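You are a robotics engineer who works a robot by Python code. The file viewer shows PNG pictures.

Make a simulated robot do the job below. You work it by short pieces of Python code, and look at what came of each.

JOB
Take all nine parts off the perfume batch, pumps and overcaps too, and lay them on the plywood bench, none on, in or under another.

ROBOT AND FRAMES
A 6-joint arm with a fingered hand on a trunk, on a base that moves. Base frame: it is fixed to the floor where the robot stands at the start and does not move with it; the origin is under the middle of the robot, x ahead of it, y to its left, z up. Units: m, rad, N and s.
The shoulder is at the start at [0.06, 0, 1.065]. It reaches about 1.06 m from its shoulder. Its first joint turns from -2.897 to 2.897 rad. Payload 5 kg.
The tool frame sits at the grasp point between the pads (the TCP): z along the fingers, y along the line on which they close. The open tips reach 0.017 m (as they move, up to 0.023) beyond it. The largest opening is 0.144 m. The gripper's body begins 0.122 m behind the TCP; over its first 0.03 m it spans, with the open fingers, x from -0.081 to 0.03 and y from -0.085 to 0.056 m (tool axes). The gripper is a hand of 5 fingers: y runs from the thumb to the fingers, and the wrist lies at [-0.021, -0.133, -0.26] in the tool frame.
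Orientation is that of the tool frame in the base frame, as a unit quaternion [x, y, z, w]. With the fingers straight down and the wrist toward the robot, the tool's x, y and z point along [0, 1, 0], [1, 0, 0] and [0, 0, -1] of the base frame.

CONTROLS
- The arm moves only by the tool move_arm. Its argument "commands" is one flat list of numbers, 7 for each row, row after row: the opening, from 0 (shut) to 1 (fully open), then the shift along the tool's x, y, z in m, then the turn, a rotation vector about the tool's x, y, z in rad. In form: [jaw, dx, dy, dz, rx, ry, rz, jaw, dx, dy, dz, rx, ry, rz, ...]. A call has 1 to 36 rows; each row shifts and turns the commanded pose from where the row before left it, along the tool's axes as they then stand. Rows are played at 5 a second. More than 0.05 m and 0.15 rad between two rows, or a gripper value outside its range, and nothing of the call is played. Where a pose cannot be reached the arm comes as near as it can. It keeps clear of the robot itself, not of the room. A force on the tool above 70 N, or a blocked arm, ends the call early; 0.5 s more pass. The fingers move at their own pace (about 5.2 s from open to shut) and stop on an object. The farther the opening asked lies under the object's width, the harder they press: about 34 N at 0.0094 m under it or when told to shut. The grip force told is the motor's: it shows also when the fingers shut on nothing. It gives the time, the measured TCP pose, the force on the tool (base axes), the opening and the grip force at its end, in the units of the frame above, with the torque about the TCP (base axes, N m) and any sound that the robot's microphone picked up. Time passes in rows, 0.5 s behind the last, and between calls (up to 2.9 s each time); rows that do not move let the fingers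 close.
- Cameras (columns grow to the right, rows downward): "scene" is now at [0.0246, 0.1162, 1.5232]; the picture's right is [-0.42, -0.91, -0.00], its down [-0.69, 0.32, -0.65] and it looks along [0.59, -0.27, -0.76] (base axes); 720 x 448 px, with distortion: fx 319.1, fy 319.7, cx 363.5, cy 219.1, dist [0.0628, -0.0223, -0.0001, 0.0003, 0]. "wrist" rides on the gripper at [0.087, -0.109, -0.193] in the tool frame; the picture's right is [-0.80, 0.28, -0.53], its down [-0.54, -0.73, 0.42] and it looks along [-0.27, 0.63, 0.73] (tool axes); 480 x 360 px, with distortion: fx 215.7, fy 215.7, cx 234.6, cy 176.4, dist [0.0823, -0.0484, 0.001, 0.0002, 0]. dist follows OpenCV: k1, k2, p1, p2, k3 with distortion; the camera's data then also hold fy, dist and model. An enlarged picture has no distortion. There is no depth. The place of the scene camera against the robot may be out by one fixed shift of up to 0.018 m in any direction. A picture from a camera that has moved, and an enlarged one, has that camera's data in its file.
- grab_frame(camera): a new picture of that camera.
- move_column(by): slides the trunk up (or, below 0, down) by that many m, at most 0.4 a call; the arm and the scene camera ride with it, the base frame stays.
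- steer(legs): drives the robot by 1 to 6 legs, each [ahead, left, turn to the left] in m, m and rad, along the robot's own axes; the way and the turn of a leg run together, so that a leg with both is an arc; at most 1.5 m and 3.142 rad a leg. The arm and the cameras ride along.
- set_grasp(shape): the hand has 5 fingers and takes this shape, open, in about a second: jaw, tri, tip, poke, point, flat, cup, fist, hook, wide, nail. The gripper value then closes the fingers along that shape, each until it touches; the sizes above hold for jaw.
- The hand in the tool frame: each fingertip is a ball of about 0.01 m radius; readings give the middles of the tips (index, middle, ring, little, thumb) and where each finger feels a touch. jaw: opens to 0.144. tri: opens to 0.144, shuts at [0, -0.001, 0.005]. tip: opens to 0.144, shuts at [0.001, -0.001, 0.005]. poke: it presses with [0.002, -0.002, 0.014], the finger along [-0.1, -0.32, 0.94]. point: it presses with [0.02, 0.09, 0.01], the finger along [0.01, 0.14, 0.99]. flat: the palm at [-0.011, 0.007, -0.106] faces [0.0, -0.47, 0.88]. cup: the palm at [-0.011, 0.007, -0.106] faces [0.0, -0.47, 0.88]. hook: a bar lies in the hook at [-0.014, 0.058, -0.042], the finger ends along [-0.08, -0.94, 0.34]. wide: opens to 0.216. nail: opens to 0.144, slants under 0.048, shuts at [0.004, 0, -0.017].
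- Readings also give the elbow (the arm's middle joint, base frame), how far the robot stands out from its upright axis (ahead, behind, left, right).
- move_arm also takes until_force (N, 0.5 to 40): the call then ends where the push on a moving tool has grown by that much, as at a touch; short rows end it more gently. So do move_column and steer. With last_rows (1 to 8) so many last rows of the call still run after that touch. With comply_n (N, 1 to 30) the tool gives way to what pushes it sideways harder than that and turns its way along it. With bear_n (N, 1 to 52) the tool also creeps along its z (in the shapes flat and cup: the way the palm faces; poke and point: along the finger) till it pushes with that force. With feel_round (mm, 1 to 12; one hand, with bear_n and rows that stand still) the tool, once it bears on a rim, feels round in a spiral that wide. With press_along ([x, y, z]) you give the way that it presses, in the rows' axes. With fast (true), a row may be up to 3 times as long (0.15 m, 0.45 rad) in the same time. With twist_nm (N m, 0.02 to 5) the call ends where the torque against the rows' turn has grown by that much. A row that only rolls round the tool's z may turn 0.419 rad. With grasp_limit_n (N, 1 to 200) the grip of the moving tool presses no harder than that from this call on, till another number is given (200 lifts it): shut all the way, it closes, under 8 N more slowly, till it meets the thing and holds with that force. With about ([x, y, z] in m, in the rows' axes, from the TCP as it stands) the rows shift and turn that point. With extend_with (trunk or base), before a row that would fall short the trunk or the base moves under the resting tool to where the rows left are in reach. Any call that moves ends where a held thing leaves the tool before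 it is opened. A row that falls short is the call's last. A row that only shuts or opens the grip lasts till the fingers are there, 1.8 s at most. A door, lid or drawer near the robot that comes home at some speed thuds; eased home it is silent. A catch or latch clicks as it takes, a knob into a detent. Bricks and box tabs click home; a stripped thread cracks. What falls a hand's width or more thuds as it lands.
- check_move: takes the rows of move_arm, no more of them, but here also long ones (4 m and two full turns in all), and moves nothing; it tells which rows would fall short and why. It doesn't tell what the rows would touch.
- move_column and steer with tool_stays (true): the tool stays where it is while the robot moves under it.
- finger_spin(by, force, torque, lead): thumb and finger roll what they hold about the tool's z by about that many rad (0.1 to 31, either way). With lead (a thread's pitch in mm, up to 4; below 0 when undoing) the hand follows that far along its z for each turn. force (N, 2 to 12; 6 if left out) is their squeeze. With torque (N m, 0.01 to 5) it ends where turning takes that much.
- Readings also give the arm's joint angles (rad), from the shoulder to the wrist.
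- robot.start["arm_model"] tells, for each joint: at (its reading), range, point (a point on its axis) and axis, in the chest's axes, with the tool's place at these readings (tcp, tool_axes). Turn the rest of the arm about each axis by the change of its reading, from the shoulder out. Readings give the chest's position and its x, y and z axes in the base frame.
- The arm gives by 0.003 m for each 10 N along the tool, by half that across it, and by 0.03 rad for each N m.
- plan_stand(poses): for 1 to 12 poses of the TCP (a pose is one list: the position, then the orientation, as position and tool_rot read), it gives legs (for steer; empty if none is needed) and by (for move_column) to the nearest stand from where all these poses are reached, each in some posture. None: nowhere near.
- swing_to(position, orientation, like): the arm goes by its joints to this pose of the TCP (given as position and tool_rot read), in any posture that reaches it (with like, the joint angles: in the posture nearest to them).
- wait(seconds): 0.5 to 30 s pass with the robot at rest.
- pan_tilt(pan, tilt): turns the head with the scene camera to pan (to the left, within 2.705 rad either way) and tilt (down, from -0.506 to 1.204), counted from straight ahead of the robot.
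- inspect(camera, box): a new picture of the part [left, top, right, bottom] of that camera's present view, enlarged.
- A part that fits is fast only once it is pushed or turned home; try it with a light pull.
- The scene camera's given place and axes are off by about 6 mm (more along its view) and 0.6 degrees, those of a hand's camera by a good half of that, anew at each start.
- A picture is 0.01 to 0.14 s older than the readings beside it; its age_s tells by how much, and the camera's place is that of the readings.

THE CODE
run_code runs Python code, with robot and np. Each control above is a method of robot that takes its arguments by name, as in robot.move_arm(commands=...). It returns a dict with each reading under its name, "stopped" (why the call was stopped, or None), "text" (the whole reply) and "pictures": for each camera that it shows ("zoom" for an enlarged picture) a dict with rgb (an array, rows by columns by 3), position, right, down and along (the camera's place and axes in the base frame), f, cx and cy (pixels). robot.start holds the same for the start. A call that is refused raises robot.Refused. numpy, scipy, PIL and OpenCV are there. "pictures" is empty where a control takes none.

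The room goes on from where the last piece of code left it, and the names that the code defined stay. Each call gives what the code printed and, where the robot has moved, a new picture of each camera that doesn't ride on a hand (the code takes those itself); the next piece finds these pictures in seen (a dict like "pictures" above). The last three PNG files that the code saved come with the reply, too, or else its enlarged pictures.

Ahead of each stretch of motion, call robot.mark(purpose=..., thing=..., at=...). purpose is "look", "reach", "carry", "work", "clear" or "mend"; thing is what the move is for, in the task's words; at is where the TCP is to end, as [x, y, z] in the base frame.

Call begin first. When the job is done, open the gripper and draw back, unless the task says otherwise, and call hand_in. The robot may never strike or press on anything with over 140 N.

Request:
begin()

```text
The code runs in /workdir/runs/start0.
time: 0.0
position: [0.4041, -0.3537, 1.0553]
tool_rot: [0.707, 0.707, 0.0, 0.0]
ft_force: [0.2, 0.6, 0.6]
ft_torque: [0.01, -0.03, -0.01]
gripper_width: 0.1436
finger_force: 0.0
shape: jaw
fingertips: [[0.0089, 0.0809, 0.0049], [-0.0162, 0.0818, 0.0059], [-0.0389, 0.083, -0.0003], [-0.0608, 0.0806, -0.026], [0.0002, -0.0828, 0.0027]]
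joint angles: [1.058, -0.023, 0.0, 1.944, 0.363, 1.157, -1.689]
elbow: [0.0716, -0.0276, 1.4208]
trunk travel left (down, up): [-0.474, 0.116]
robot x, y, heading: [-0.0011, 0.0014, -0.001]
stands out: [0.512, 0.319, 0.319, 0.443]
chest position: [0.0002, -0.0003, 1.0648]
chest axes: [[1.0, 0.0, -0.0003], [0.0, 1.0, 0.0005], [0.0003, -0.0005, 1.0]]
head pan, tilt: [-0.433, 0.866]
at 0 s; pictures: scene
```

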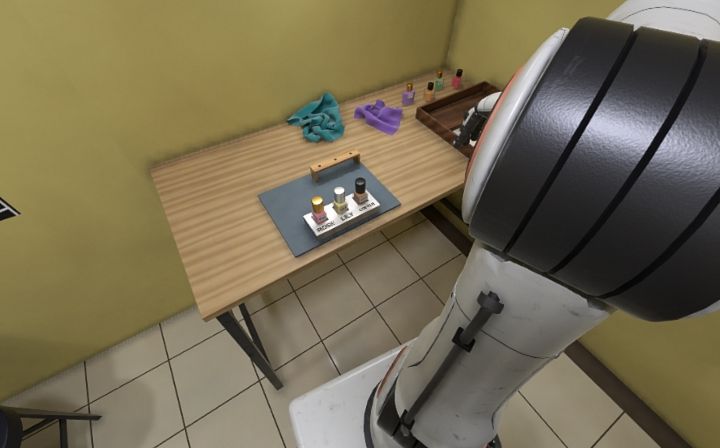

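```python
print(robot.start.keys())
print(robot.start['text'])
print(robot.start['arm_model'])
z=robot.inspect(camera='scene', box=[290,165,395,245])
p=z['pictures']['zoom']; print({k:v for k,v in p.items() if k!='rgb'}, p['rgb'].shape)
z2=robot.inspect(camera='scene', box=[240,120,420,270])
z3=robot.inspect(camera='scene', box=[380,50,520,170])
```

```text
dict_keys(['stopped', 'text', 'time', 'position', 'tool_rot', 'ft_force', 'ft_torque', 'gripper_width', 'finger_force', 'shape', 'fingertips', 'joint angles', 'elbow', 'trunk travel left (down, up)', 'robot x, y, heading', 'stands out', 'chest position', 'chest axes', 'head pan, tilt', 'pictures', 'arm_model'])
time: 0.0
position: [0.4041, -0.3537, 1.0553]
tool_rot: [0.707, 0.707, 0.0, 0.0]
ft_force: [0.2, 0.6, 0.6]
ft_torque: [0.01, -0.03, -0.01]
gripper_width: 0.1436
finger_force: 0.0
shape: jaw
fingertips: [[0.0089, 0.0809, 0.0049], [-0.0162, 0.0818, 0.0059], [-0.0389, 0.083, -0.0003], [-0.0608, 0.0806, -0.026], [0.0002, -0.0828, 0.0027]]
joint angles: [1.058, -0.023, 0.0, 1.944, 0.363, 1.157, -1.689]
elbow: [0.0716, -0.0276, 1.4208]
trunk travel left (down, up): [-0.474, 0.116]
robot x, y, heading: [-0.0011, 0.0014, -0.001]
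stands out: [0.512, 0.319, 0.319, 0.443]
chest position: [0.0002, -0.0003, 1.0648]
chest axes: [[1.0, 0.0, -0.0003], [0.0, 1.0, 0.0005], [0.0003, -0.0005, 1.0]]
head pan, tilt: [-0.433, 0.866]
{'at': [1.05802, -0.02304, 0.0, 1.94412, 0.36338, 1.15628, -1.69018], 'range': [[-2.86234, 2.86234], [-1.46608, 2.05949], [0.0, 0.0], [0.03491, 2.56563], [-2.86234, 2.86234], [-2.86234, 2.86234], [-3.00197, 3.00197]], 'point': [[0.0598, 0.0004, -0.1714], [0.0597, 0.0005, 0.0003], [0.0585, 0.0027, 0.1063], [0.0748, -0.0263, 0.3548], [0.1419, -0.1454, 0.3466], [0.2705, -0.3738, 0.2511], [0.3126, -0.3739, 0.1952]], 'axis': [[0.0003, -0.0005, -1.0], [0.8714, 0.4906, 0.0], [0.0, 0.0, 0.0], [0.8714, 0.4906, 0.0], [0.4609, -0.8187, -0.3425], [0.9875, -0.1043, 0.1179], [0.6017, -0.0015, -0.7988]], 'slides': [False, False, False, False, False, False, False], 'tcp': [0.4038, -0.353, -0.0092], 'tool_axes': [[0.0013, 1.0, -0.0009], [1.0, -0.0013, -0.0002], [-0.0002, -0.0009, -1.0]]}
{'position': array([0.0246, 0.1162, 1.5232]), 'right': array([-4.196e-01, -9.077e-01, -3.000e-04]), 'down': array([-0.6914,  0.3198, -0.6479]), 'along': array([ 0.5882, -0.2716, -0.7618]), 'f': 1800.6, 'cx': 477.7, 'cy': 304.1, 'age_s': 0.092} (450, 720, 3)
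at 0 s; pictures: 002_zoom.png, 003_zoom.png, 004_zoom.png
```

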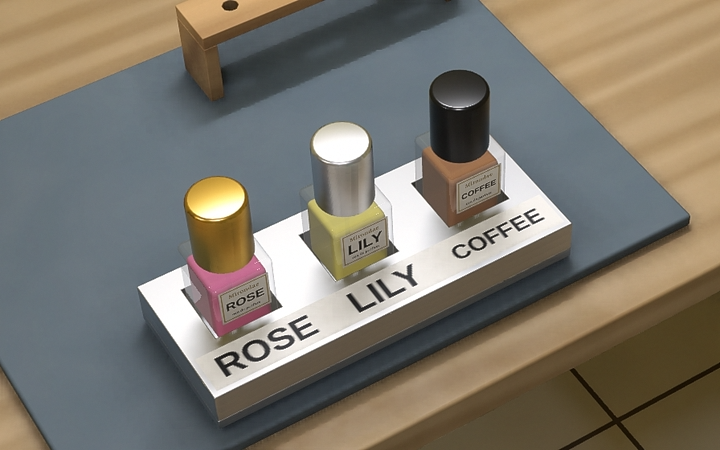

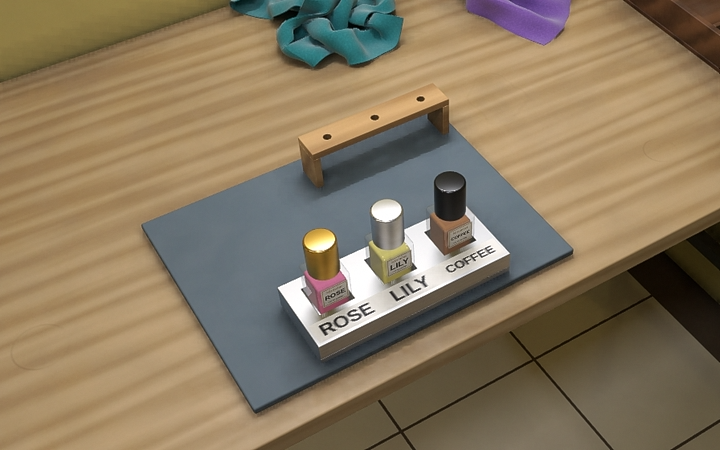

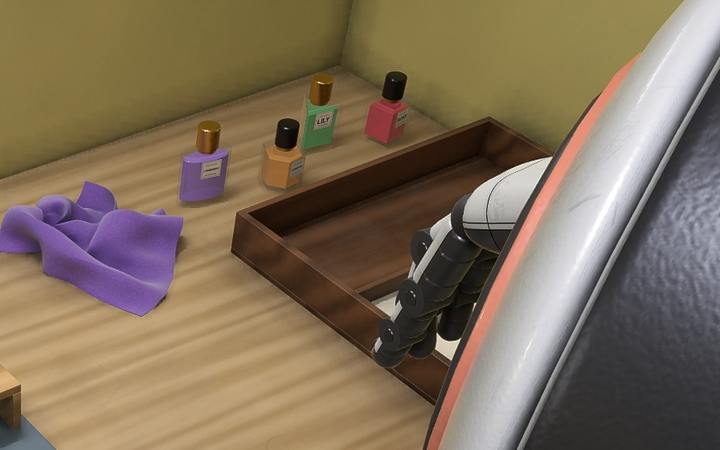

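```python
from PIL import Image
w=robot.grab_frame(camera='wrist')
pw=w['pictures']['wrist']; print({k:v for k,v in pw.items() if k!='rgb'})
Image.fromarray(pw['rgb']).resize((960,720),Image.LANCZOS).save('w0.png')
print({k:v for k,v in robot.start['pictures']['scene'].items() if k!='rgb'})
za=robot.inspect(camera='scene', box=[300,170,380,235])['pictures']['zoom']
Image.fromarray(za['rgb']).save('za.png');print({k:v for k,v in za.items() if k!='rgb'})
```

```text
{'position': array([ 0.2941, -0.2658,  1.2465]), 'right': array([ 0.2818, -0.7977,  0.5333]), 'down': array([-0.7278, -0.5399, -0.423 ]), 'along': array([ 0.6253, -0.2688, -0.7326]), 'f': 215.7, 'cx': 234.6, 'cy': 176.4, 'fy': 215.7, 'dist': array([ 0.0823, -0.0484,  0.001 ,  0.0002,  0.    ]), 'model': 'radial', 'age_s': 0.1}
{'position': array([0.0246, 0.1162, 1.5232]), 'right': array([-4.196e-01, -9.077e-01, -3.000e-04]), 'down': array([-0.6914,  0.3198, -0.6479]), 'along': array([ 0.5882, -0.2716, -0.7618]), 'f': 319.1, 'cx': 363.5, 'cy': 219.1, 'fy': 319.7, 'dist': array([ 0.0628, -0.0223, -0.0001,  0.0003,  0.    ]), 'model': 'radial', 'age_s': 0.092}
{'position': array([0.0246, 0.1162, 1.5232]), 'right': array([-4.196e-01, -9.077e-01, -3.000e-04]), 'down': array([-0.6914,  0.3198, -0.6479]), 'along': array([ 0.5882, -0.2716, -0.7618]), 'f': 2216.6, 'cx': 522.5, 'cy': 339.8, 'age_s': 0.092}
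at 0 s; pictures: w0.png, za.png
```

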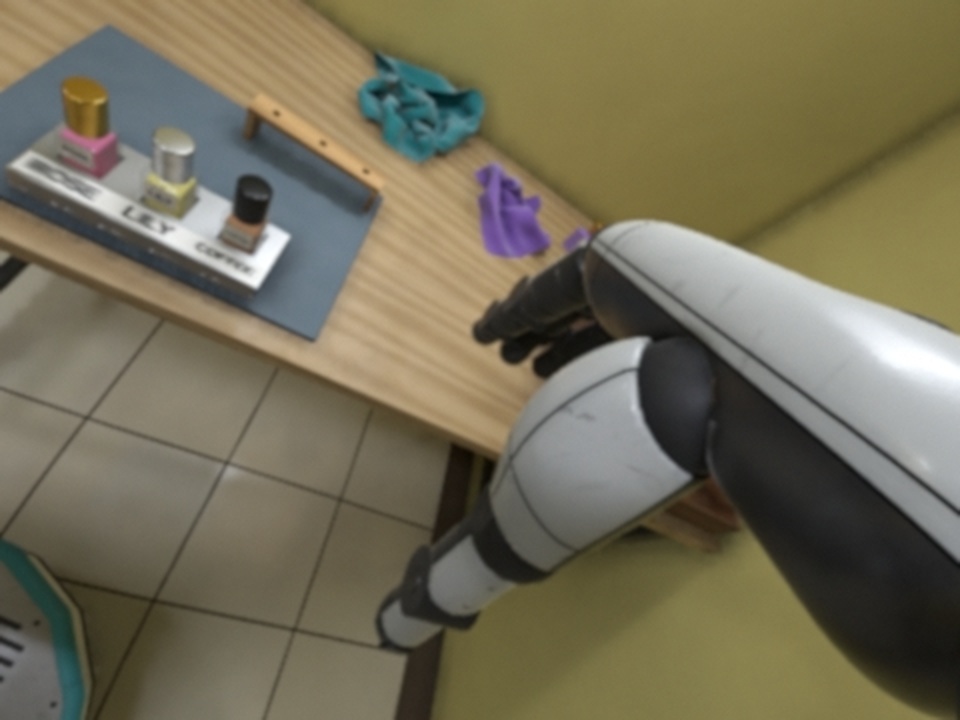

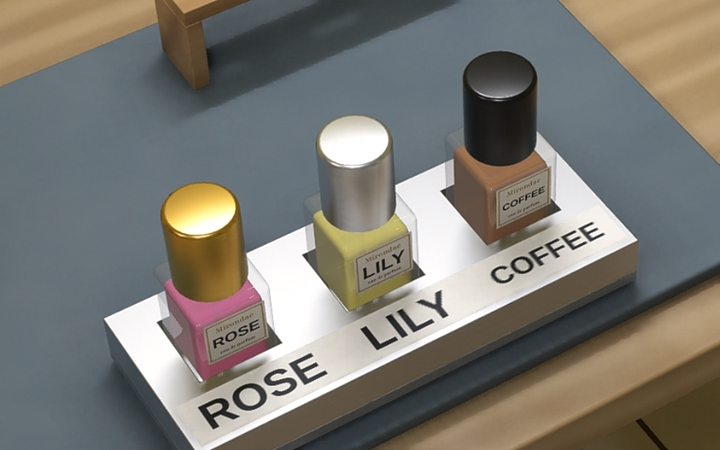

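```python
wa=robot.inspect(camera='wrist', box=[0,20,170,160])['pictures']['zoom']
print({k:v for k,v in wa.items() if k!='rgb'}, wa['rgb'].shape)
Image.fromarray(wa['rgb']).resize((wa['rgb'].shape[1]*2,wa['rgb'].shape[0]*2),Image.LANCZOS).save('wa.png')
sa=robot.inspect(camera='scene', box=[250,140,410,260])['pictures']['zoom']
print({k:v for k,v in sa.items() if k!='rgb'}, sa['rgb'].shape)
Image.fromarray(sa['rgb']).resize((1440,900),Image.LANCZOS).save('sa.png')
```

```text
{'position': array([ 0.2941, -0.2658,  1.2465]), 'right': array([ 0.2818, -0.7977,  0.5333]), 'down': array([-0.7278, -0.5399, -0.423 ]), 'along': array([ 0.6253, -0.2688, -0.7326]), 'f': 546.9, 'cx': 618.1, 'cy': 398.9, 'age_s': 0.1} (358, 480, 3)
{'position': array([0.0246, 0.1162, 1.5232]), 'right': array([-4.196e-01, -9.077e-01, -3.000e-04]), 'down': array([-0.6914,  0.3198, -0.6479]), 'along': array([ 0.5882, -0.2716, -0.7618]), 'f': 1203.2, 'cx': 484.8, 'cy': 296.3, 'age_s': 0.092} (450, 720, 3)
at 0 s; pictures: wa.png, sa.png
```

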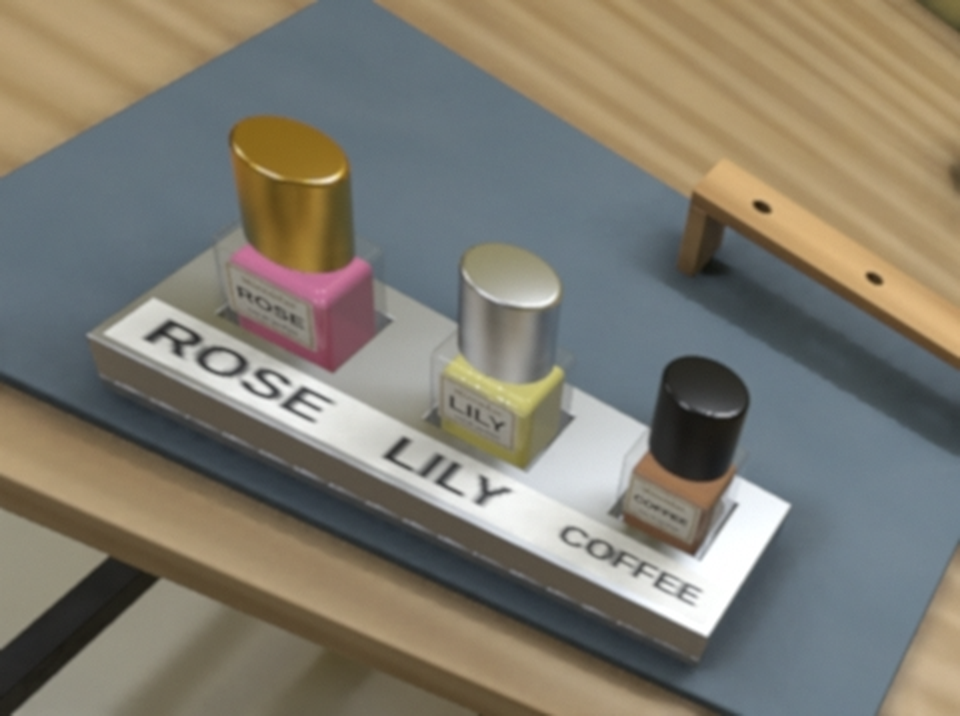

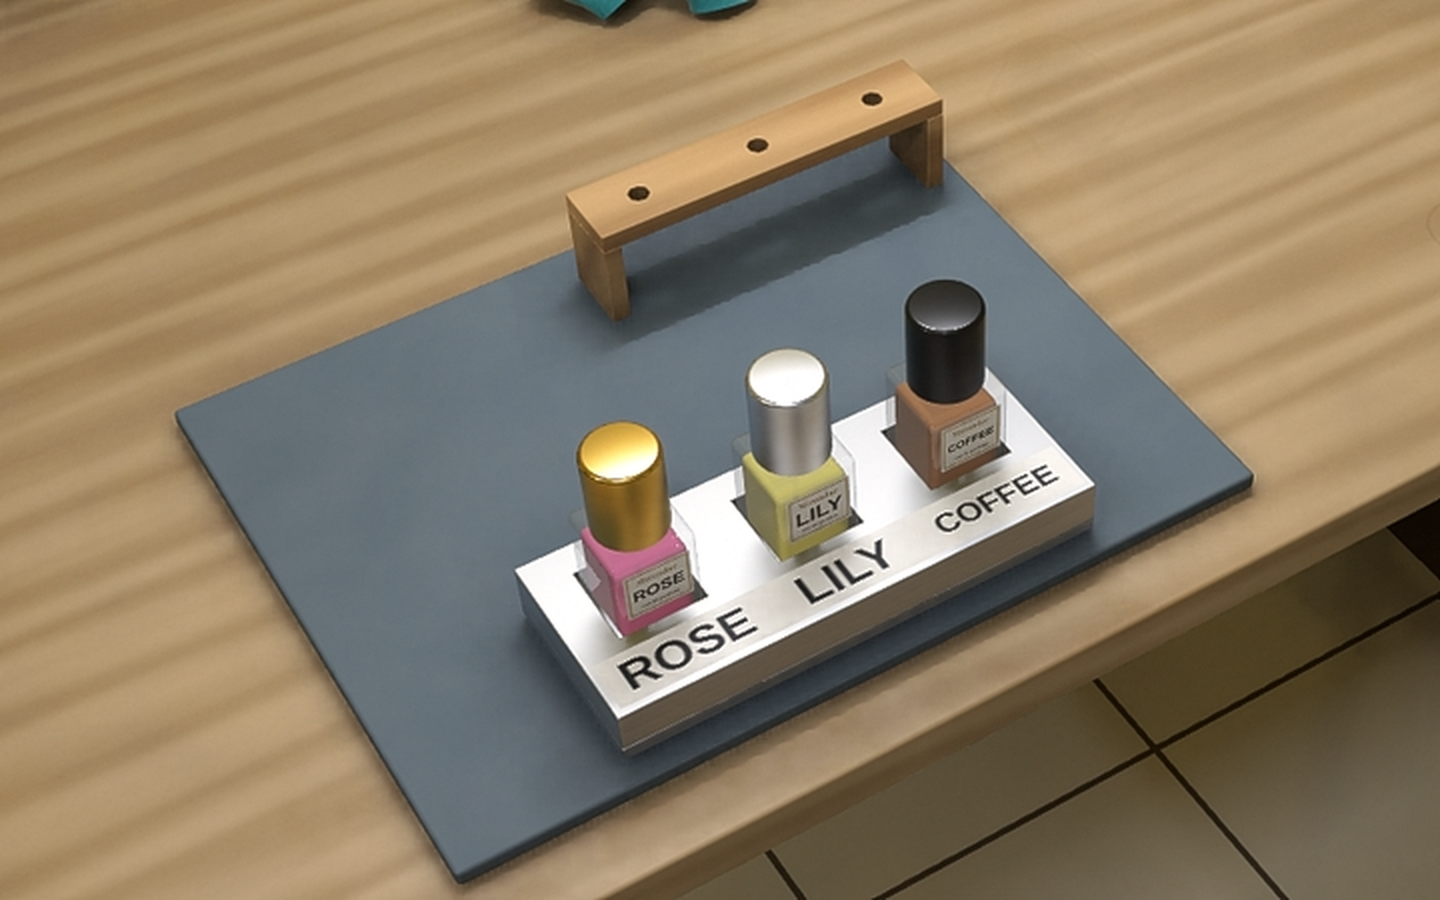

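```python
import cv2
from scipy.spatial.transform import Rotation as Rot
def ray(p,u,v,s=1):
    u=(u+0.5)/s-0.5; v=(v+0.5)/s-0.5
    if 'dist' in p:
        K=np.array([[p['f'],0,p['cx']],[0,p.get('fy',p['f']),p['cy']],[0,0,1]])
        x,y=cv2.undistortPoints(np.array([[[u,v]]],float),K,np.array(p['dist']))[0,0]
    else:
        x=(u-p['cx'])/p['f']; y=(v-p['cy'])/p['f']
    d=np.array(p['along'])+x*np.array(p['right'])+y*np.array(p['down'])
    return np.array(p['position']),d/np.linalg.norm(d)
def tri(*rs):
    A=np.zeros((3,3));b=np.zeros(3)
    for o,d in rs:
        M=np.eye(3)-np.outer(d,d);A+=M;b+=M@o
    X=np.linalg.solve(A,b)
    return X,[np.round(np.linalg.norm(np.cross(X-o,d)),4) for o,d in rs]
def onz(r,z):
    o,d=r; return o+d*(z-o[2])/d[2]
def proj(p,X,s=1):
    d=np.array(X)-p['position']; x=d@p['right']/(d@p['along']); y=d@p['down']/(d@p['along'])
    if 'dist' in p:
        k1,k2,p1,p2,k3=p['dist']; r2=x*x+y*y; q=1+k1*r2+k2*r2*r2
        x,y=x*q+2*p1*x*y+p2*(r2+2*x*x), y*q+p1*(r2+2*y*y)+2*p2*x*y
    return np.array([(p['cx']+p['f']*x+.5)*s-.5,(p['cy']+p.get('fy',p['f'])*y+.5)*s-.5])
np.set_printoptions(precision=4,suppress=True)
pairs={'rose':((619,451),(289,149)),'lily':((787,377),(511,276)),'coffee':((946,305),(706,386)),
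'nestFL':((617,718),(88,335)),'nestFR':((1094,485),(707,638)),'nestFRbot':((1090,527),(696,660)),'nestFLbot':((624,751),(101,377)),'hole1':((638,192),(762,206)),'hole2':((757,145),(874,278)),'rackBL':((567,195),(724,159))}
for k,(a,b) in pairs.items():
    print(k,*tri(ray(sa,*a,2),ray(wa,*b,2)))
s0=robot.start['pictures']['scene']
print('matFR',*tri(ray(sa,1253,477,2),ray(pw,316,338,2)))
print('matBL',*tri(ray(sa,176,412,2),ray(pw,109,26,2)))
```

```text
rose [ 0.5772 -0.0124  0.9313] [np.float64(0.0087), np.float64(0.0087)]
lily [ 0.5861 -0.0769  0.9313] [np.float64(0.0089), np.float64(0.0089)]
coffee [ 0.5947 -0.1413  0.9324] [np.float64(0.0092), np.float64(0.0092)]
nestFL [0.5236 0.0143 0.8628] [np.float64(0.0087), np.float64(0.0087)]
nestFR [ 0.5493 -0.1821  0.8655] [np.float64(0.0094), np.float64(0.0094)]
nestFRbot [ 0.5495 -0.1806  0.8447] [np.float64(0.0079), np.float64(0.0079)]
nestFLbot [0.5231 0.0139 0.8444] [np.float64(0.0086), np.float64(0.0086)]
hole1 [ 0.7586 -0.0776  0.8793] [np.float64(0.0103), np.float64(0.0103)]
hole2 [ 0.7669 -0.1323  0.8785] [np.float64(0.0104), np.float64(0.0104)]
rackBL [ 0.7705 -0.0512  0.8782] [np.float64(0.0102), np.float64(0.0102)]
matFR [ 0.5475 -0.2497  0.844 ] [np.float64(0.0074), np.float64(0.0074)]
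matBL [0.7632 0.1199 0.8324] [np.float64(0.0108), np.float64(0.0108)]
at 0 s; pictures: none, as the robot has not moved
```

```python
def pose(r): return np.array(r['position']),Rot.from_quat(r['tool_rot']).as_matrix()
def tips(r):
    P,R=pose(r); return P+np.array(r['fingertips'])@R.T
def up(p,s): return cv2.resize(p['rgb'],None,fx=s,fy=s,interpolation=cv2.INTER_CUBIC)
def overlay(p,pts,s=2,name='o.png',rad=None):
    im=up(p,s).copy()
    for X in pts:
        u=proj(p,X,s); c=tuple(int(round(x)) for x in u)
        cv2.drawMarker(im,c,(255,0,0),cv2.MARKER_CROSS,9,1)
        if rad: cv2.circle(im,c,int(rad*p['f']*s/((X-p['position'])@p['along'])),(0,255,0),1)
    Image.fromarray(im).save(name)
sf=robot.inspect(camera='scene', box=[430,90,510,160])['pictures']['zoom']
overlay(sf,tips(robot.start)[:4],2,'sf.png',0.01)
overlay(pw,tips(robot.start),3,'wf.png',0.01)
for n,(u,v) in dict(FL=(203,318),BL=(150,166),BR=(446,67),F2=(464,184),tray1=(417,119),tray2=(470,157),cloth=(320,142),cloth2=(392,134),matFL=(296,256),matBL=(259,196),matFR=(400,204),matBR=(362,163)).items():
    print(n,onz(ray(s0,u,v),0.838))
```

```text
FL [0.4431 0.3121 0.838 ]
BL [1.0419 0.398  0.838 ]
BR [ 1.2276 -0.8582  0.838 ]
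F2 [ 0.5523 -0.469   0.838 ]
tray1 [ 0.9209 -0.5219  0.838 ]
tray2 [ 0.651  -0.5649  0.838 ]
cloth [ 0.9414 -0.1383  0.838 ]
cloth2 [ 0.8768 -0.3911  0.838 ]
matFL [0.5139 0.0806 0.838 ]
matBL [0.7665 0.117  0.838 ]
matFR [ 0.5614 -0.2496  0.838 ]
matBR [ 0.7763 -0.2255  0.838 ]
at 0 s; pictures: sf.png, wf.png
```

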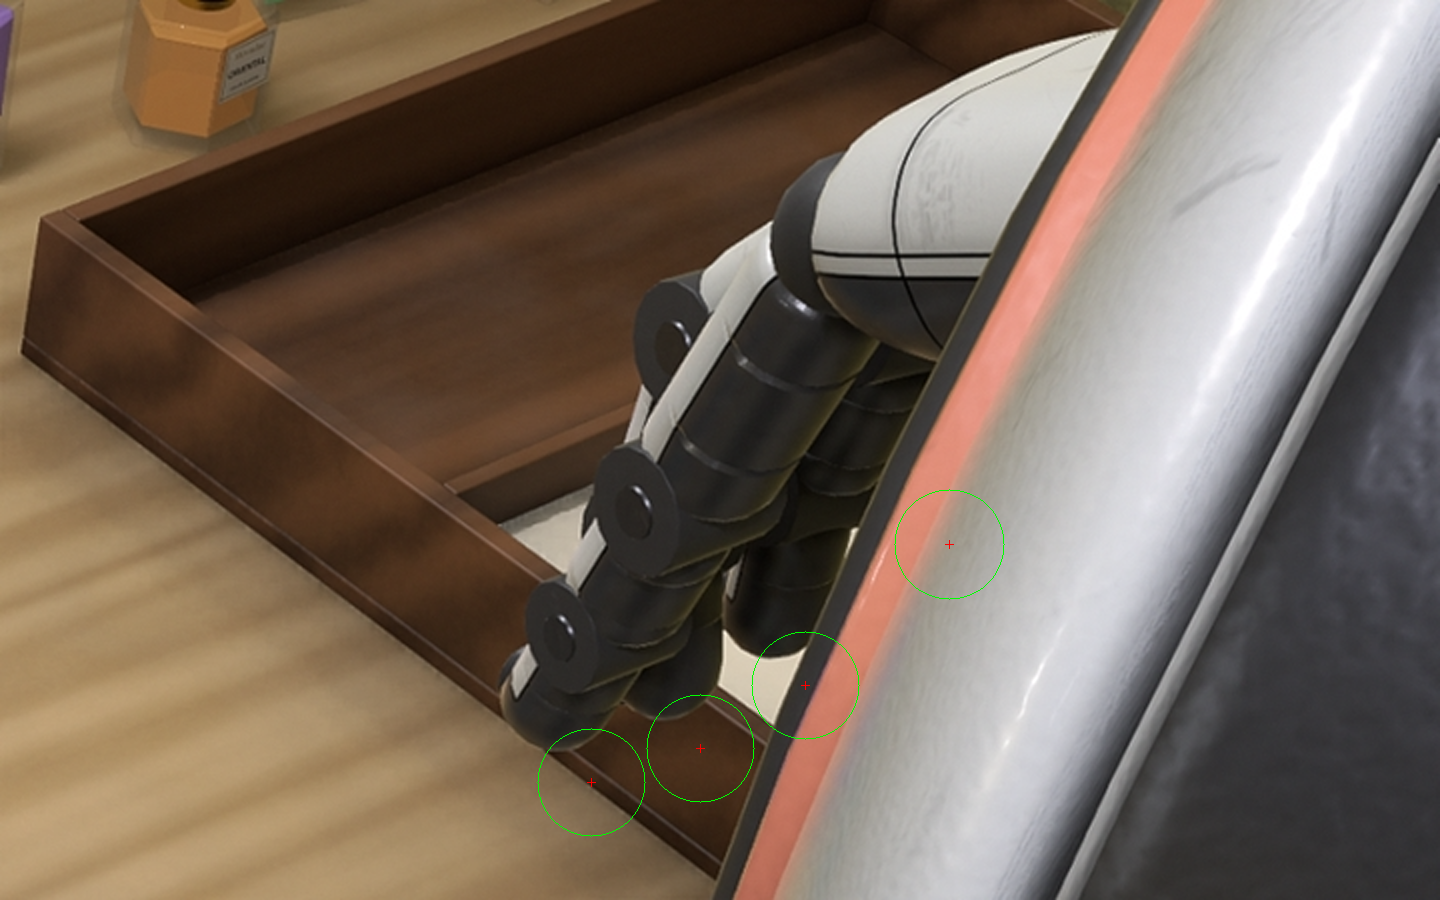

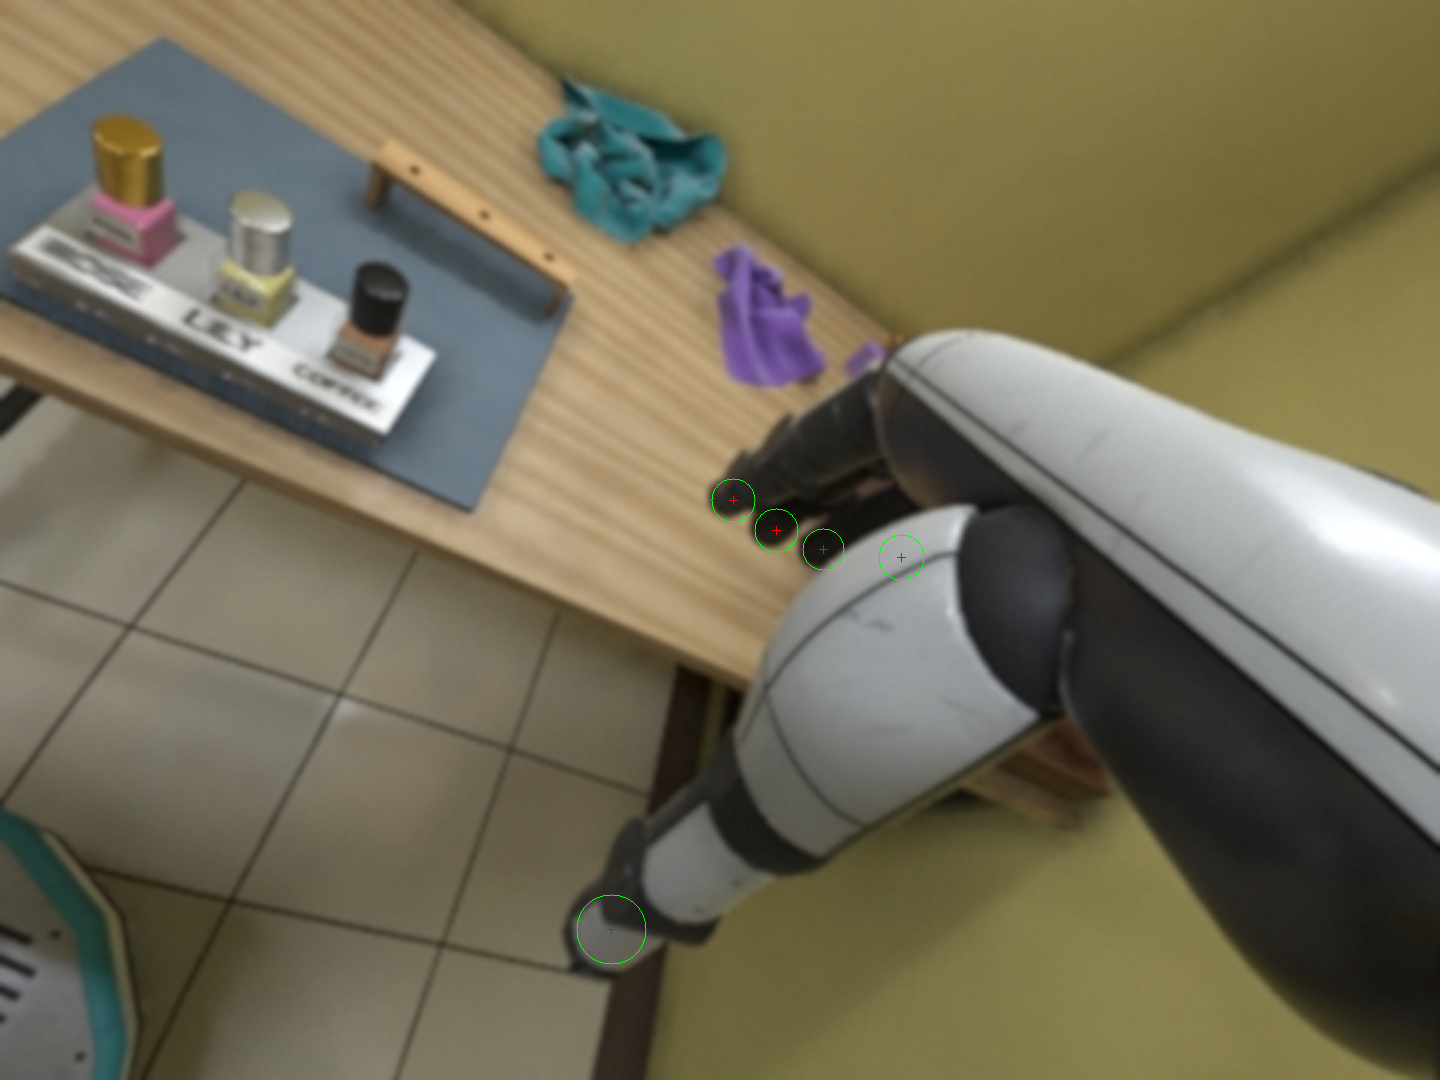

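```python
from scipy.optimize import least_squares
CAL={'scene':np.zeros(6),'wrist':np.zeros(6)}
def corr(p,cam,c=None):
    c=CAL[cam] if c is None else c
    M=np.array([p['right'],p['down'],p['along']]).T
    q=dict(p); q['position']=np.array(p['position'])+M@c[:3]
    M2=M@Rot.from_rotvec(c[3:]).as_matrix()
    q['right'],q['down'],q['along']=M2.T
    return q
OBS=[] # (cam,pic,scale,name or xyz,uv,sigma_rad)
for k,(a,b) in pairs.items():
    if 'bot' in k: continue
    OBS+= [('scene',sa,2,k,a,0.0008),('wrist',wa,2,k,b,0.0015)]
OBS+=[('scene',sa,2,'matFR',(1253,477),0.0008),('wrist',pw,2,'matFR',(316,338),0.004),('scene',sa,2,'matBL',(176,412),0.0008),('wrist',pw,2,'matBL',(109,26),0.004)]
T=tips(robot.start)
OBS+=[('scene',sf,2,T[0],(556,694),0.002),('scene',sf,2,T[1],(667,664),0.002),('scene',sf,2,T[2],(776,602),0.002)]
OBS+=[('wrist',pw,3,T[0],(730,497),0.004),('wrist',pw,3,T[1],(773,525),0.004),('wrist',pw,3,T[2],(821,545),0.004),('wrist',pw,3,T[4],(606,930),0.008)]
def BA(verbose=True):
    names=sorted({o[3] for o in OBS if isinstance(o[3],str)})
    X0=[tri(*[ray(corr(o[1],o[0]),*o[4],o[2]) for o in OBS if isinstance(o[3],str) and o[3]==n])[0] for n in names]
    def res(x):
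        c={'scene':x[:6],'wrist':x[6:12]}; X=dict(zip(names,x[12:].reshape(-1,3))); r=[]
        for cam,p,s,n,uv,sg in OBS:
            r+=list((proj(corr(p,cam,c[cam]),X[n] if isinstance(n,str) else n,s)-uv)/(p['f']*s)/sg)
        r+=list(x[:3]/0.012)+list(x[3:6]/0.008)+list(x[6:9]/0.003)+list(x[9:12]/0.005)
        return np.array(r)
    sol=least_squares(res,np.r_[CAL['scene'],CAL['wrist'],np.ravel(X0)])
    CAL['scene']=sol.x[:6];CAL['wrist']=sol.x[6:12]
    sd=np.sqrt(np.diag(np.linalg.inv(sol.jac.T@sol.jac)))
    PT=dict(zip(names,sol.x[12:].reshape(-1,3)))
    if verbose:
        print(CAL,'rms',np.sqrt(np.mean(sol.fun**2)),'max',np.abs(sol.fun).max())
        for i,n in enumerate(names): print(n,PT[n],sd[12+3*i:15+3*i])
    return PT
PT=BA()
robot.mark(purpose='reach',thing='overcap of the ROSE bottle',at=[float(x) for x in PT['rose']-[0,0,0.012]])
r=robot.set_grasp(shape='tip'); print(r['text'])
```

```text
{'scene': array([ 0.0049,  0.0061,  0.0059, -0.011 ,  0.0043, -0.0016]), 'wrist': array([0.0007, 0.0018, 0.0016, 0.0011, 0.0025, 0.0016])} rms 0.3865515125933291 max 1.3749706544814482
coffee [ 0.589  -0.1445  0.9253] [0.0047 0.002  0.005 ]
hole1 [ 0.7496 -0.0816  0.8741] [0.008  0.0031 0.0067]
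hole2 [ 0.7573 -0.1359  0.8736] [0.0081 0.0024 0.0066]
lily [ 0.5804 -0.0802  0.9244] [0.0047 0.0029 0.0052]
matBL [0.7558 0.1151 0.8264] [0.0091 0.0066 0.0084]
matFR [ 0.5458 -0.2545  0.8288] [0.0046 0.0021 0.0072]
nestFL [0.5191 0.0115 0.8545] [0.0042 0.0044 0.0068]
nestFR [ 0.5466 -0.1854  0.854 ] [0.0041 0.0016 0.0062]
rackBL [ 0.7612 -0.0554  0.8731] [0.0083 0.0035 0.0068]
rose [ 0.5716 -0.0159  0.9247] [0.0048 0.0039 0.0054]
time: 0.9
position: [0.404, -0.3537, 1.0556]
tool_rot: [0.707, 0.707, -0.001, 0.001]
ft_force: [-0.6, 0.9, -0.1]
ft_torque: [0.0, -0.03, -0.04]
gripper_width: 0.14
finger_force: 0.0
shape: tip
fingertips: [[0.0003, 0.0767, 0.0057], [-0.0122, -0.0055, -0.0603], [-0.0358, -0.0099, -0.0764], [-0.0525, -0.0139, -0.0808], [0.0002, -0.0828, 0.0027]]
joint angles: [1.058, -0.024, 0.0, 1.944, 0.365, 1.155, -1.689]
elbow: [0.0716, -0.0276, 1.4208]
trunk travel left (down, up): [-0.474, 0.116]
robot x, y, heading: [-0.0011, 0.0014, -0.001]
stands out: [0.494, 0.319, 0.319, 0.443]
chest position: [0.0001, -0.0003, 1.0648]
chest axes: [[1.0, 0.0, -0.0002], [0.0, 1.0, 0.0005], [0.0002, -0.0005, 1.0]]
head pan, tilt: [-0.433, 0.866]
at 1 s; pictures: scene
```

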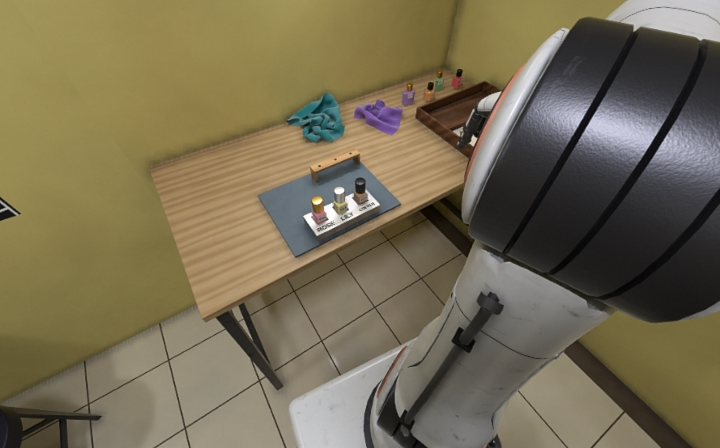

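```python
from scipy.spatial.transform import Slerp
R0=np.array([[0,1,0],[1,0,0],[0,0,-1.]]).T
def Ryaw(deg,tilt=0):
    return Rot.from_euler('z',deg,degrees=True).as_matrix()@R0@Rot.from_euler('y',tilt,degrees=True).as_matrix()
ST={'r':r,'jaw':1.0}
def show(r):
    keep=[l for l in r['text'].split('\n') if not l.startswith(('elbow','trunk','robot x','stands','chest','head','shape'))]
    print('\n'.join(keep)); 
    if r['stopped']: print('STOPPED',r['stopped'])
def rows_from(poses,P,R):
    rows=[]
    for p,Rn,j in poses:
        rows.append([float(np.clip(j,0,1))]+list(R.T@(p-P))+list(Rot.from_matrix(R.T@Rn).as_rotvec())); P,R=p,Rn
    return rows
def play(rows,quiet=False,**kw):
    r=robot.move_arm(commands=[float(x) for row in rows for x in row],**kw); ST['r']=r; ST['jaw']=rows[-1][0]
    if not quiet: show(r)
    return r
def path(pts,R1=None,jaw=None,v=0.035,w=0.11,blend=0.04,rot_span=(0,1),jaw_span=(0,0.7),start=None):
    P,R=pose(ST['r']) if start is None else start
    R1=R if R1 is None else R1; j0=ST['jaw']; jaw=j0 if jaw is None else jaw
    W=[P]+[np.array(p,float) for p in pts]; C=[W[0]]
    for i in range(1,len(W)-1):
        a,b=W[i-1]-W[i],W[i+1]-W[i]; la,lb=np.linalg.norm(a),np.linalg.norm(b)
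        A=W[i]+a/la*min(blend,la*(0.5 if i>1 else 0.9));B=W[i]+b/lb*min(blend,lb*(0.5 if i<len(W)-2 else 0.9))
        C+=[(1-t)**2*A+2*t*(1-t)*W[i]+t*t*B for t in np.linspace(0,1,12)]
    C=np.array(C+[W[-1]]); S=np.r_[0,np.cumsum(np.linalg.norm(np.diff(C,axis=0),axis=1))]; L=S[-1]
    ang=np.linalg.norm(Rot.from_matrix(R.T@R1).as_rotvec()); sl=Slerp([0,1],Rot.from_matrix([R,R1]))
    n=max(2,int(np.ceil(max(L/v,ang/w/(rot_span[1]-rot_span[0]))))+2)
    sp=np.minimum(1,np.minimum(np.arange(1,n+1),np.arange(n,0,-1))/3); f=np.cumsum(sp)/sp.sum()
    fr=lambda t,s:float(np.clip((t-s[0])/(s[1]-s[0]),0,1))
    poses=[(np.array([np.interp(t*L,S,C[:,k]) for k in range(3)]),sl(fr(t,rot_span)).as_matrix(),j0+(jaw-j0)*fr(t,jaw_span)) for t in f]
    return rows_from(poses,P,R)
def J(w): return w/0.144
def mark(p,t,at): robot.mark(purpose=p,thing=t,at=[float(x) for x in at])
def chk(rows): print(robot.check_move(commands=[float(x) for row in rows for x in row])['text'])
def zoom_at(cam,X,half,name=None,s=2):
    p=robot.grab_frame(camera=cam)['pictures'][cam]; u=proj(corr(p,cam),X); H,Wd=p['rgb'].shape[:2]
    hx,hy=half,half*H/Wd
    cx=np.clip(u[0],hx,Wd-hx);cy=np.clip(u[1],hy,H-hy)
    z=robot.inspect(camera=cam,box=[int(cx-hx),int(cy-hy),int(cx+hx),int(cy+hy)])['pictures']['zoom']
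    if name: Image.fromarray(up(z,s)).save(name)
    return z
RW=Ryaw(40)
mark('reach','overcap of the COFFEE bottle',PT['coffee']-[0,0,0.01])
rows=path([PT['coffee']+[0,0,0.05]],RW,J(0.056),jaw_span=(0,0.2)); chk(rows)
r=play(rows)
w1=zoom_at('wrist',PT['lily']*0.7+PT['coffee']*0.3,110,'w1.png',3)
s1=zoom_at('scene',PT['lily'],65,'s1.png',2)
r1=r
```

```text
every row is in reach
fingertips at the last pose, as now bent (base frame): [[0.648, -0.095, 0.969], [0.594, -0.157, 1.035], [0.605, -0.178, 1.051], [0.612, -0.193, 1.055], [0.526, -0.197, 0.972]]
time: 3.7
position: [0.5906, -0.1437, 0.9743]
tool_rot: [0.423, 0.906, 0.001, 0.0]
ft_force: [-0.1, -0.1, 0.9]
ft_torque: [0.02, -0.02, 0.01]
gripper_width: 0.0562
finger_force: 0.1
fingertips: [[-0.0005, 0.0384, 0.0059], [-0.0127, -0.0048, -0.0677], [-0.0355, -0.0099, -0.0783], [-0.0519, -0.0117, -0.0873], [0.0, -0.0393, 0.0038]]
joint angles: [0.51, 0.251, 0.0, 1.82, 0.449, 1.129, -1.923]
joints allow a turn about the tool's z of: [0.698, -1.047]
at 4 s; pictures: scene, w1.png, s1.png
```

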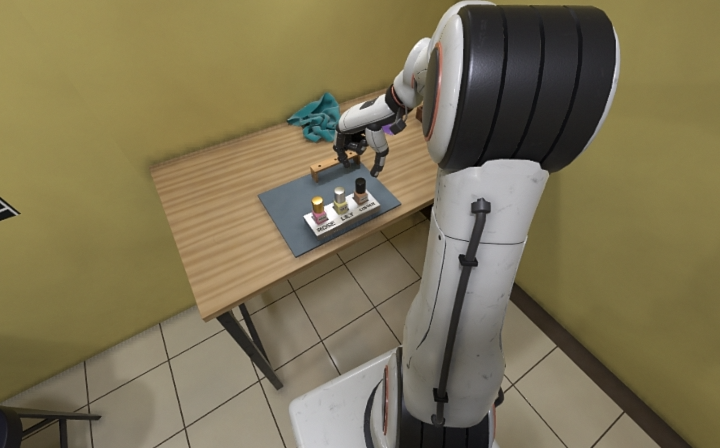

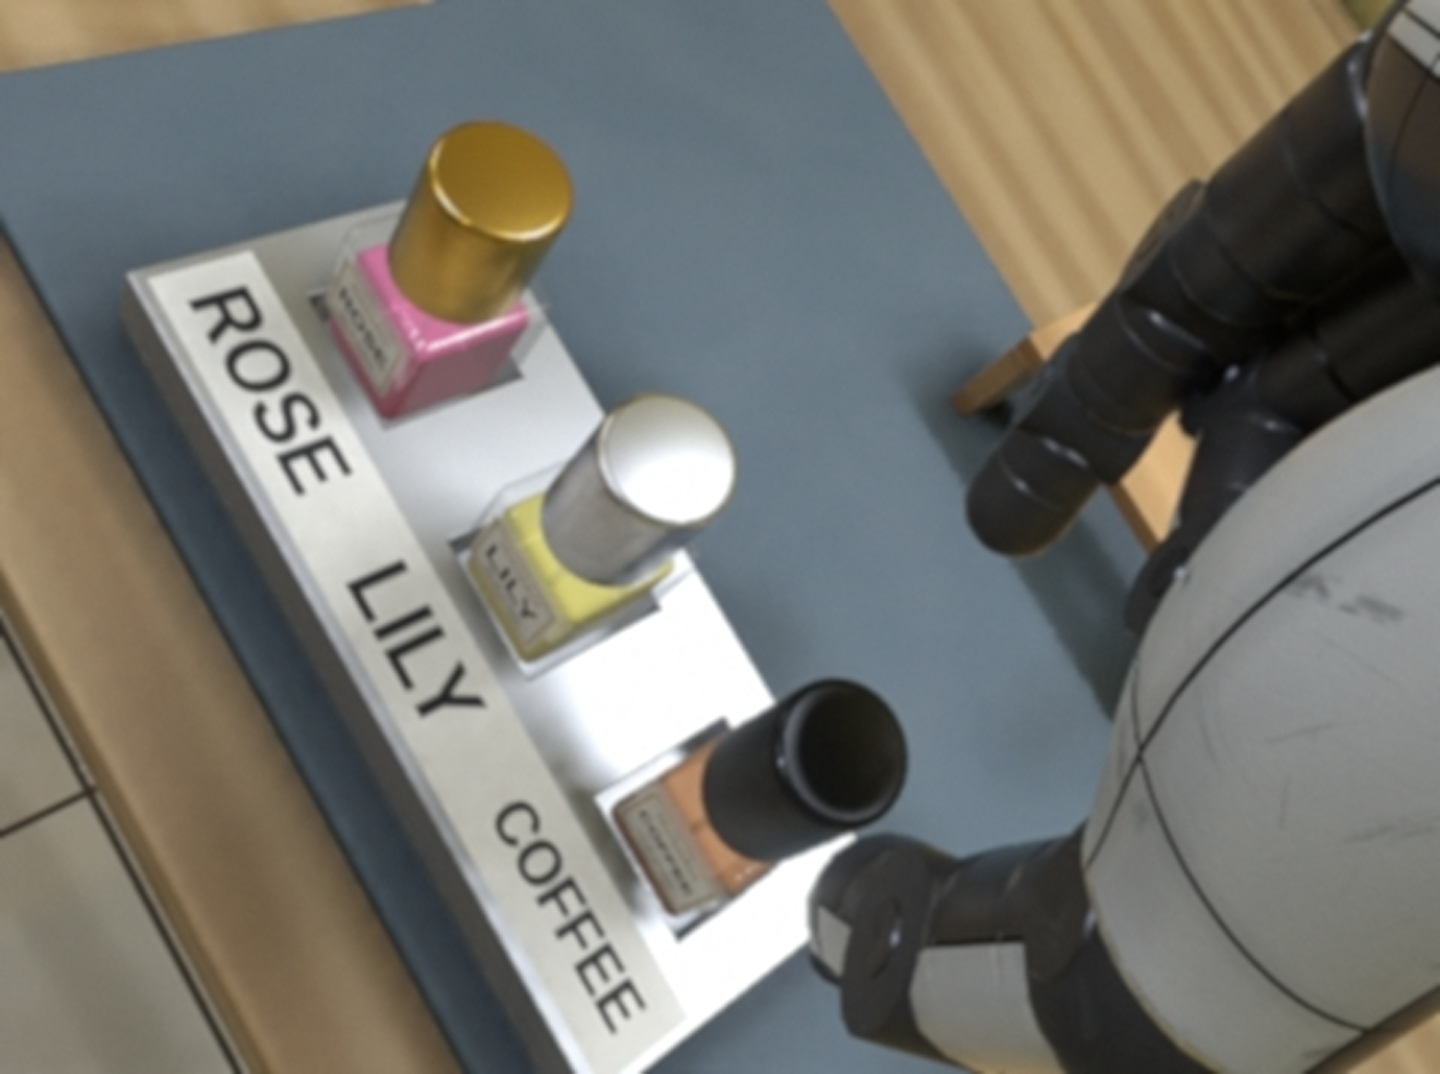

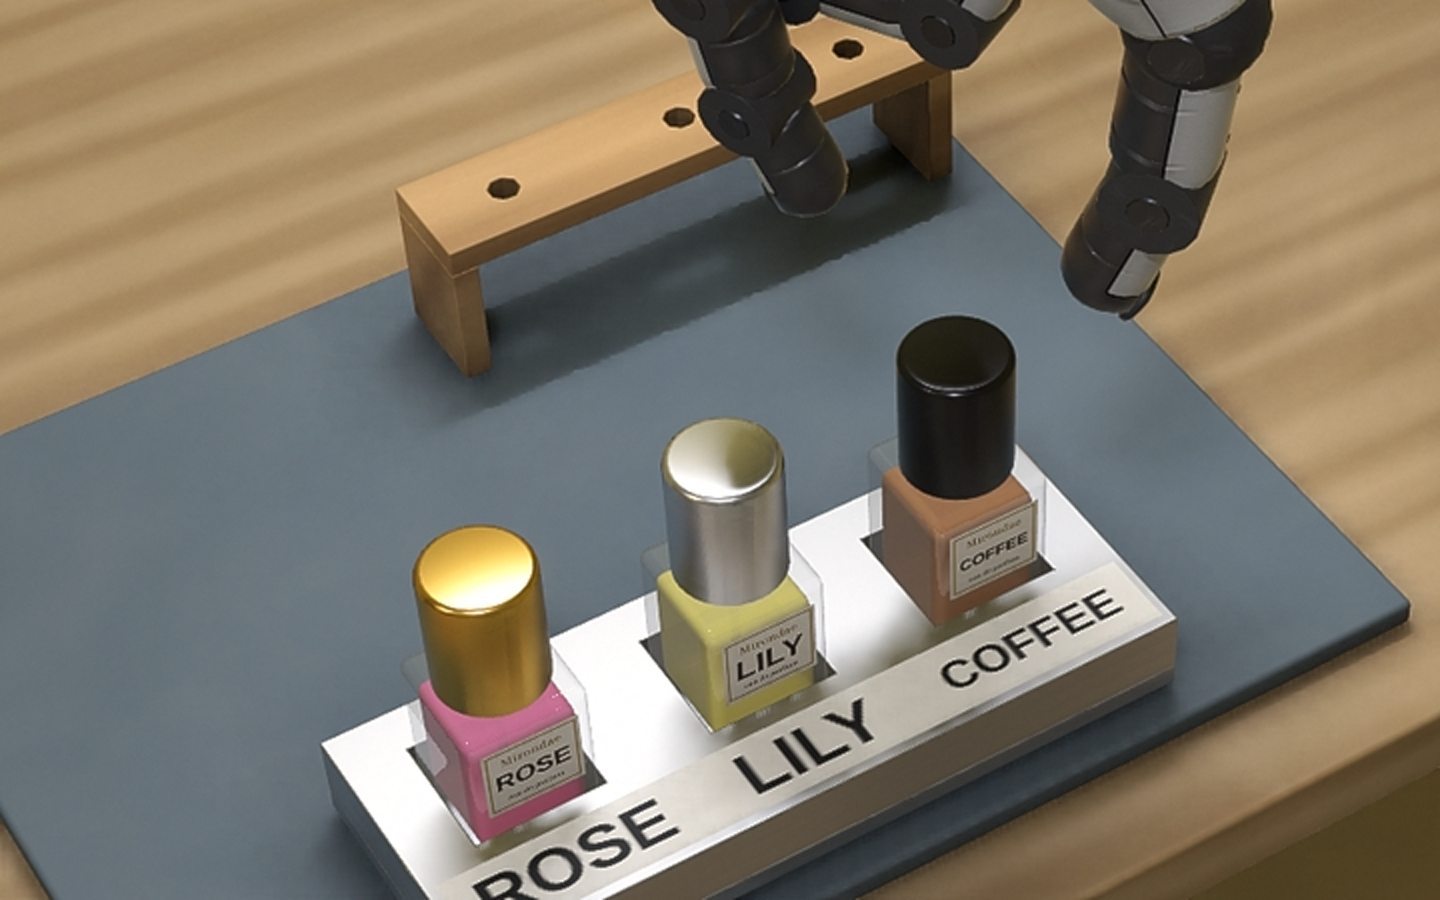

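```python
T=tips(r1)
OBS+=[('wrist',w1,3,'rose',(501,180),0.002),('wrist',w1,3,'lily',(668,460),0.002),('wrist',w1,3,'coffee',(844,750),0.002),('wrist',w1,3,'nestFL',(128,274),0.002),('wrist',w1,3,T[0],(1010,510),0.004),
('scene',s1,2,'rose',(476,568),0.0008),('scene',s1,2,'lily',(722,459),0.0008),('scene',s1,2,'coffee',(956,354),0.0008),('scene',s1,2,T[0],(806,173),0.0015),('scene',s1,2,T[4],(1107,266),0.0015),
('scene',s1,2,'rackfoot',(471,376),0.0008),('wrist',w1,3,'rackfoot',(953,398),0.004)]
PT=BA()
c1=corr(s1,'scene')
# cap size and height
for n,wpx in (('rose',127),('lily',123),('coffee',120)):
    print(n,wpx/2/c1['f']*((PT[n]-c1['position'])@c1['along']))
def circ(C,rad,n=24): return [C+rad*np.array([np.cos(a),np.sin(a),0]) for a in np.linspace(0,2*np.pi,n,endpoint=False)]
pts=[]
for n in ('rose','lily','coffee'):
    pts+=circ(PT[n]-[0,0,0.001],0.0145)+circ(PT[n]-[0,0,0.036],0.0145)
overlay(c1,pts+[T[0],T[4]],2,'o1.png'); overlay(corr(w1,'wrist'),pts+[T[0],T[4]],3,'o2.png')
```

```text
{'scene': array([ 0.0066,  0.0056,  0.0067, -0.0096,  0.0015,  0.0019]), 'wrist': array([0.0011, 0.0015, 0.002 , 0.0017, 0.0034, 0.0049])} rms 0.4599115059958946 max 1.7784935339285528
coffee [ 0.5911 -0.1448  0.9256] [0.0016 0.0005 0.002 ]
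hole1 [ 0.7521 -0.0821  0.8747] [0.0031 0.0011 0.0031]
hole2 [ 0.7598 -0.1366  0.8741] [0.0034 0.001  0.0032]
lily [ 0.5823 -0.0807  0.9251] [0.0015 0.0006 0.002 ]
matBL [0.759  0.1148 0.8275] [0.0038 0.0023 0.004 ]
matFR [ 0.5479 -0.2547  0.8286] [0.003  0.0017 0.0041]
nestFL [0.5211 0.0113 0.8554] [0.0012 0.0009 0.0025]
nestFR [ 0.5485 -0.1856  0.8542] [0.0018 0.0007 0.0026]
rackBL [ 0.7637 -0.056   0.8738] [0.0032 0.0012 0.0031]
rackfoot [ 0.7316 -0.0604  0.8307] [0.0048 0.0013 0.0051]
rose [ 0.5731 -0.0164  0.9257] [0.0014 0.0008 0.002 ]
rose 0.028860233358315973
lily 0.02875373886912105
coffee 0.028800672703634483
at 4 s; pictures: o1.png, o2.png
```

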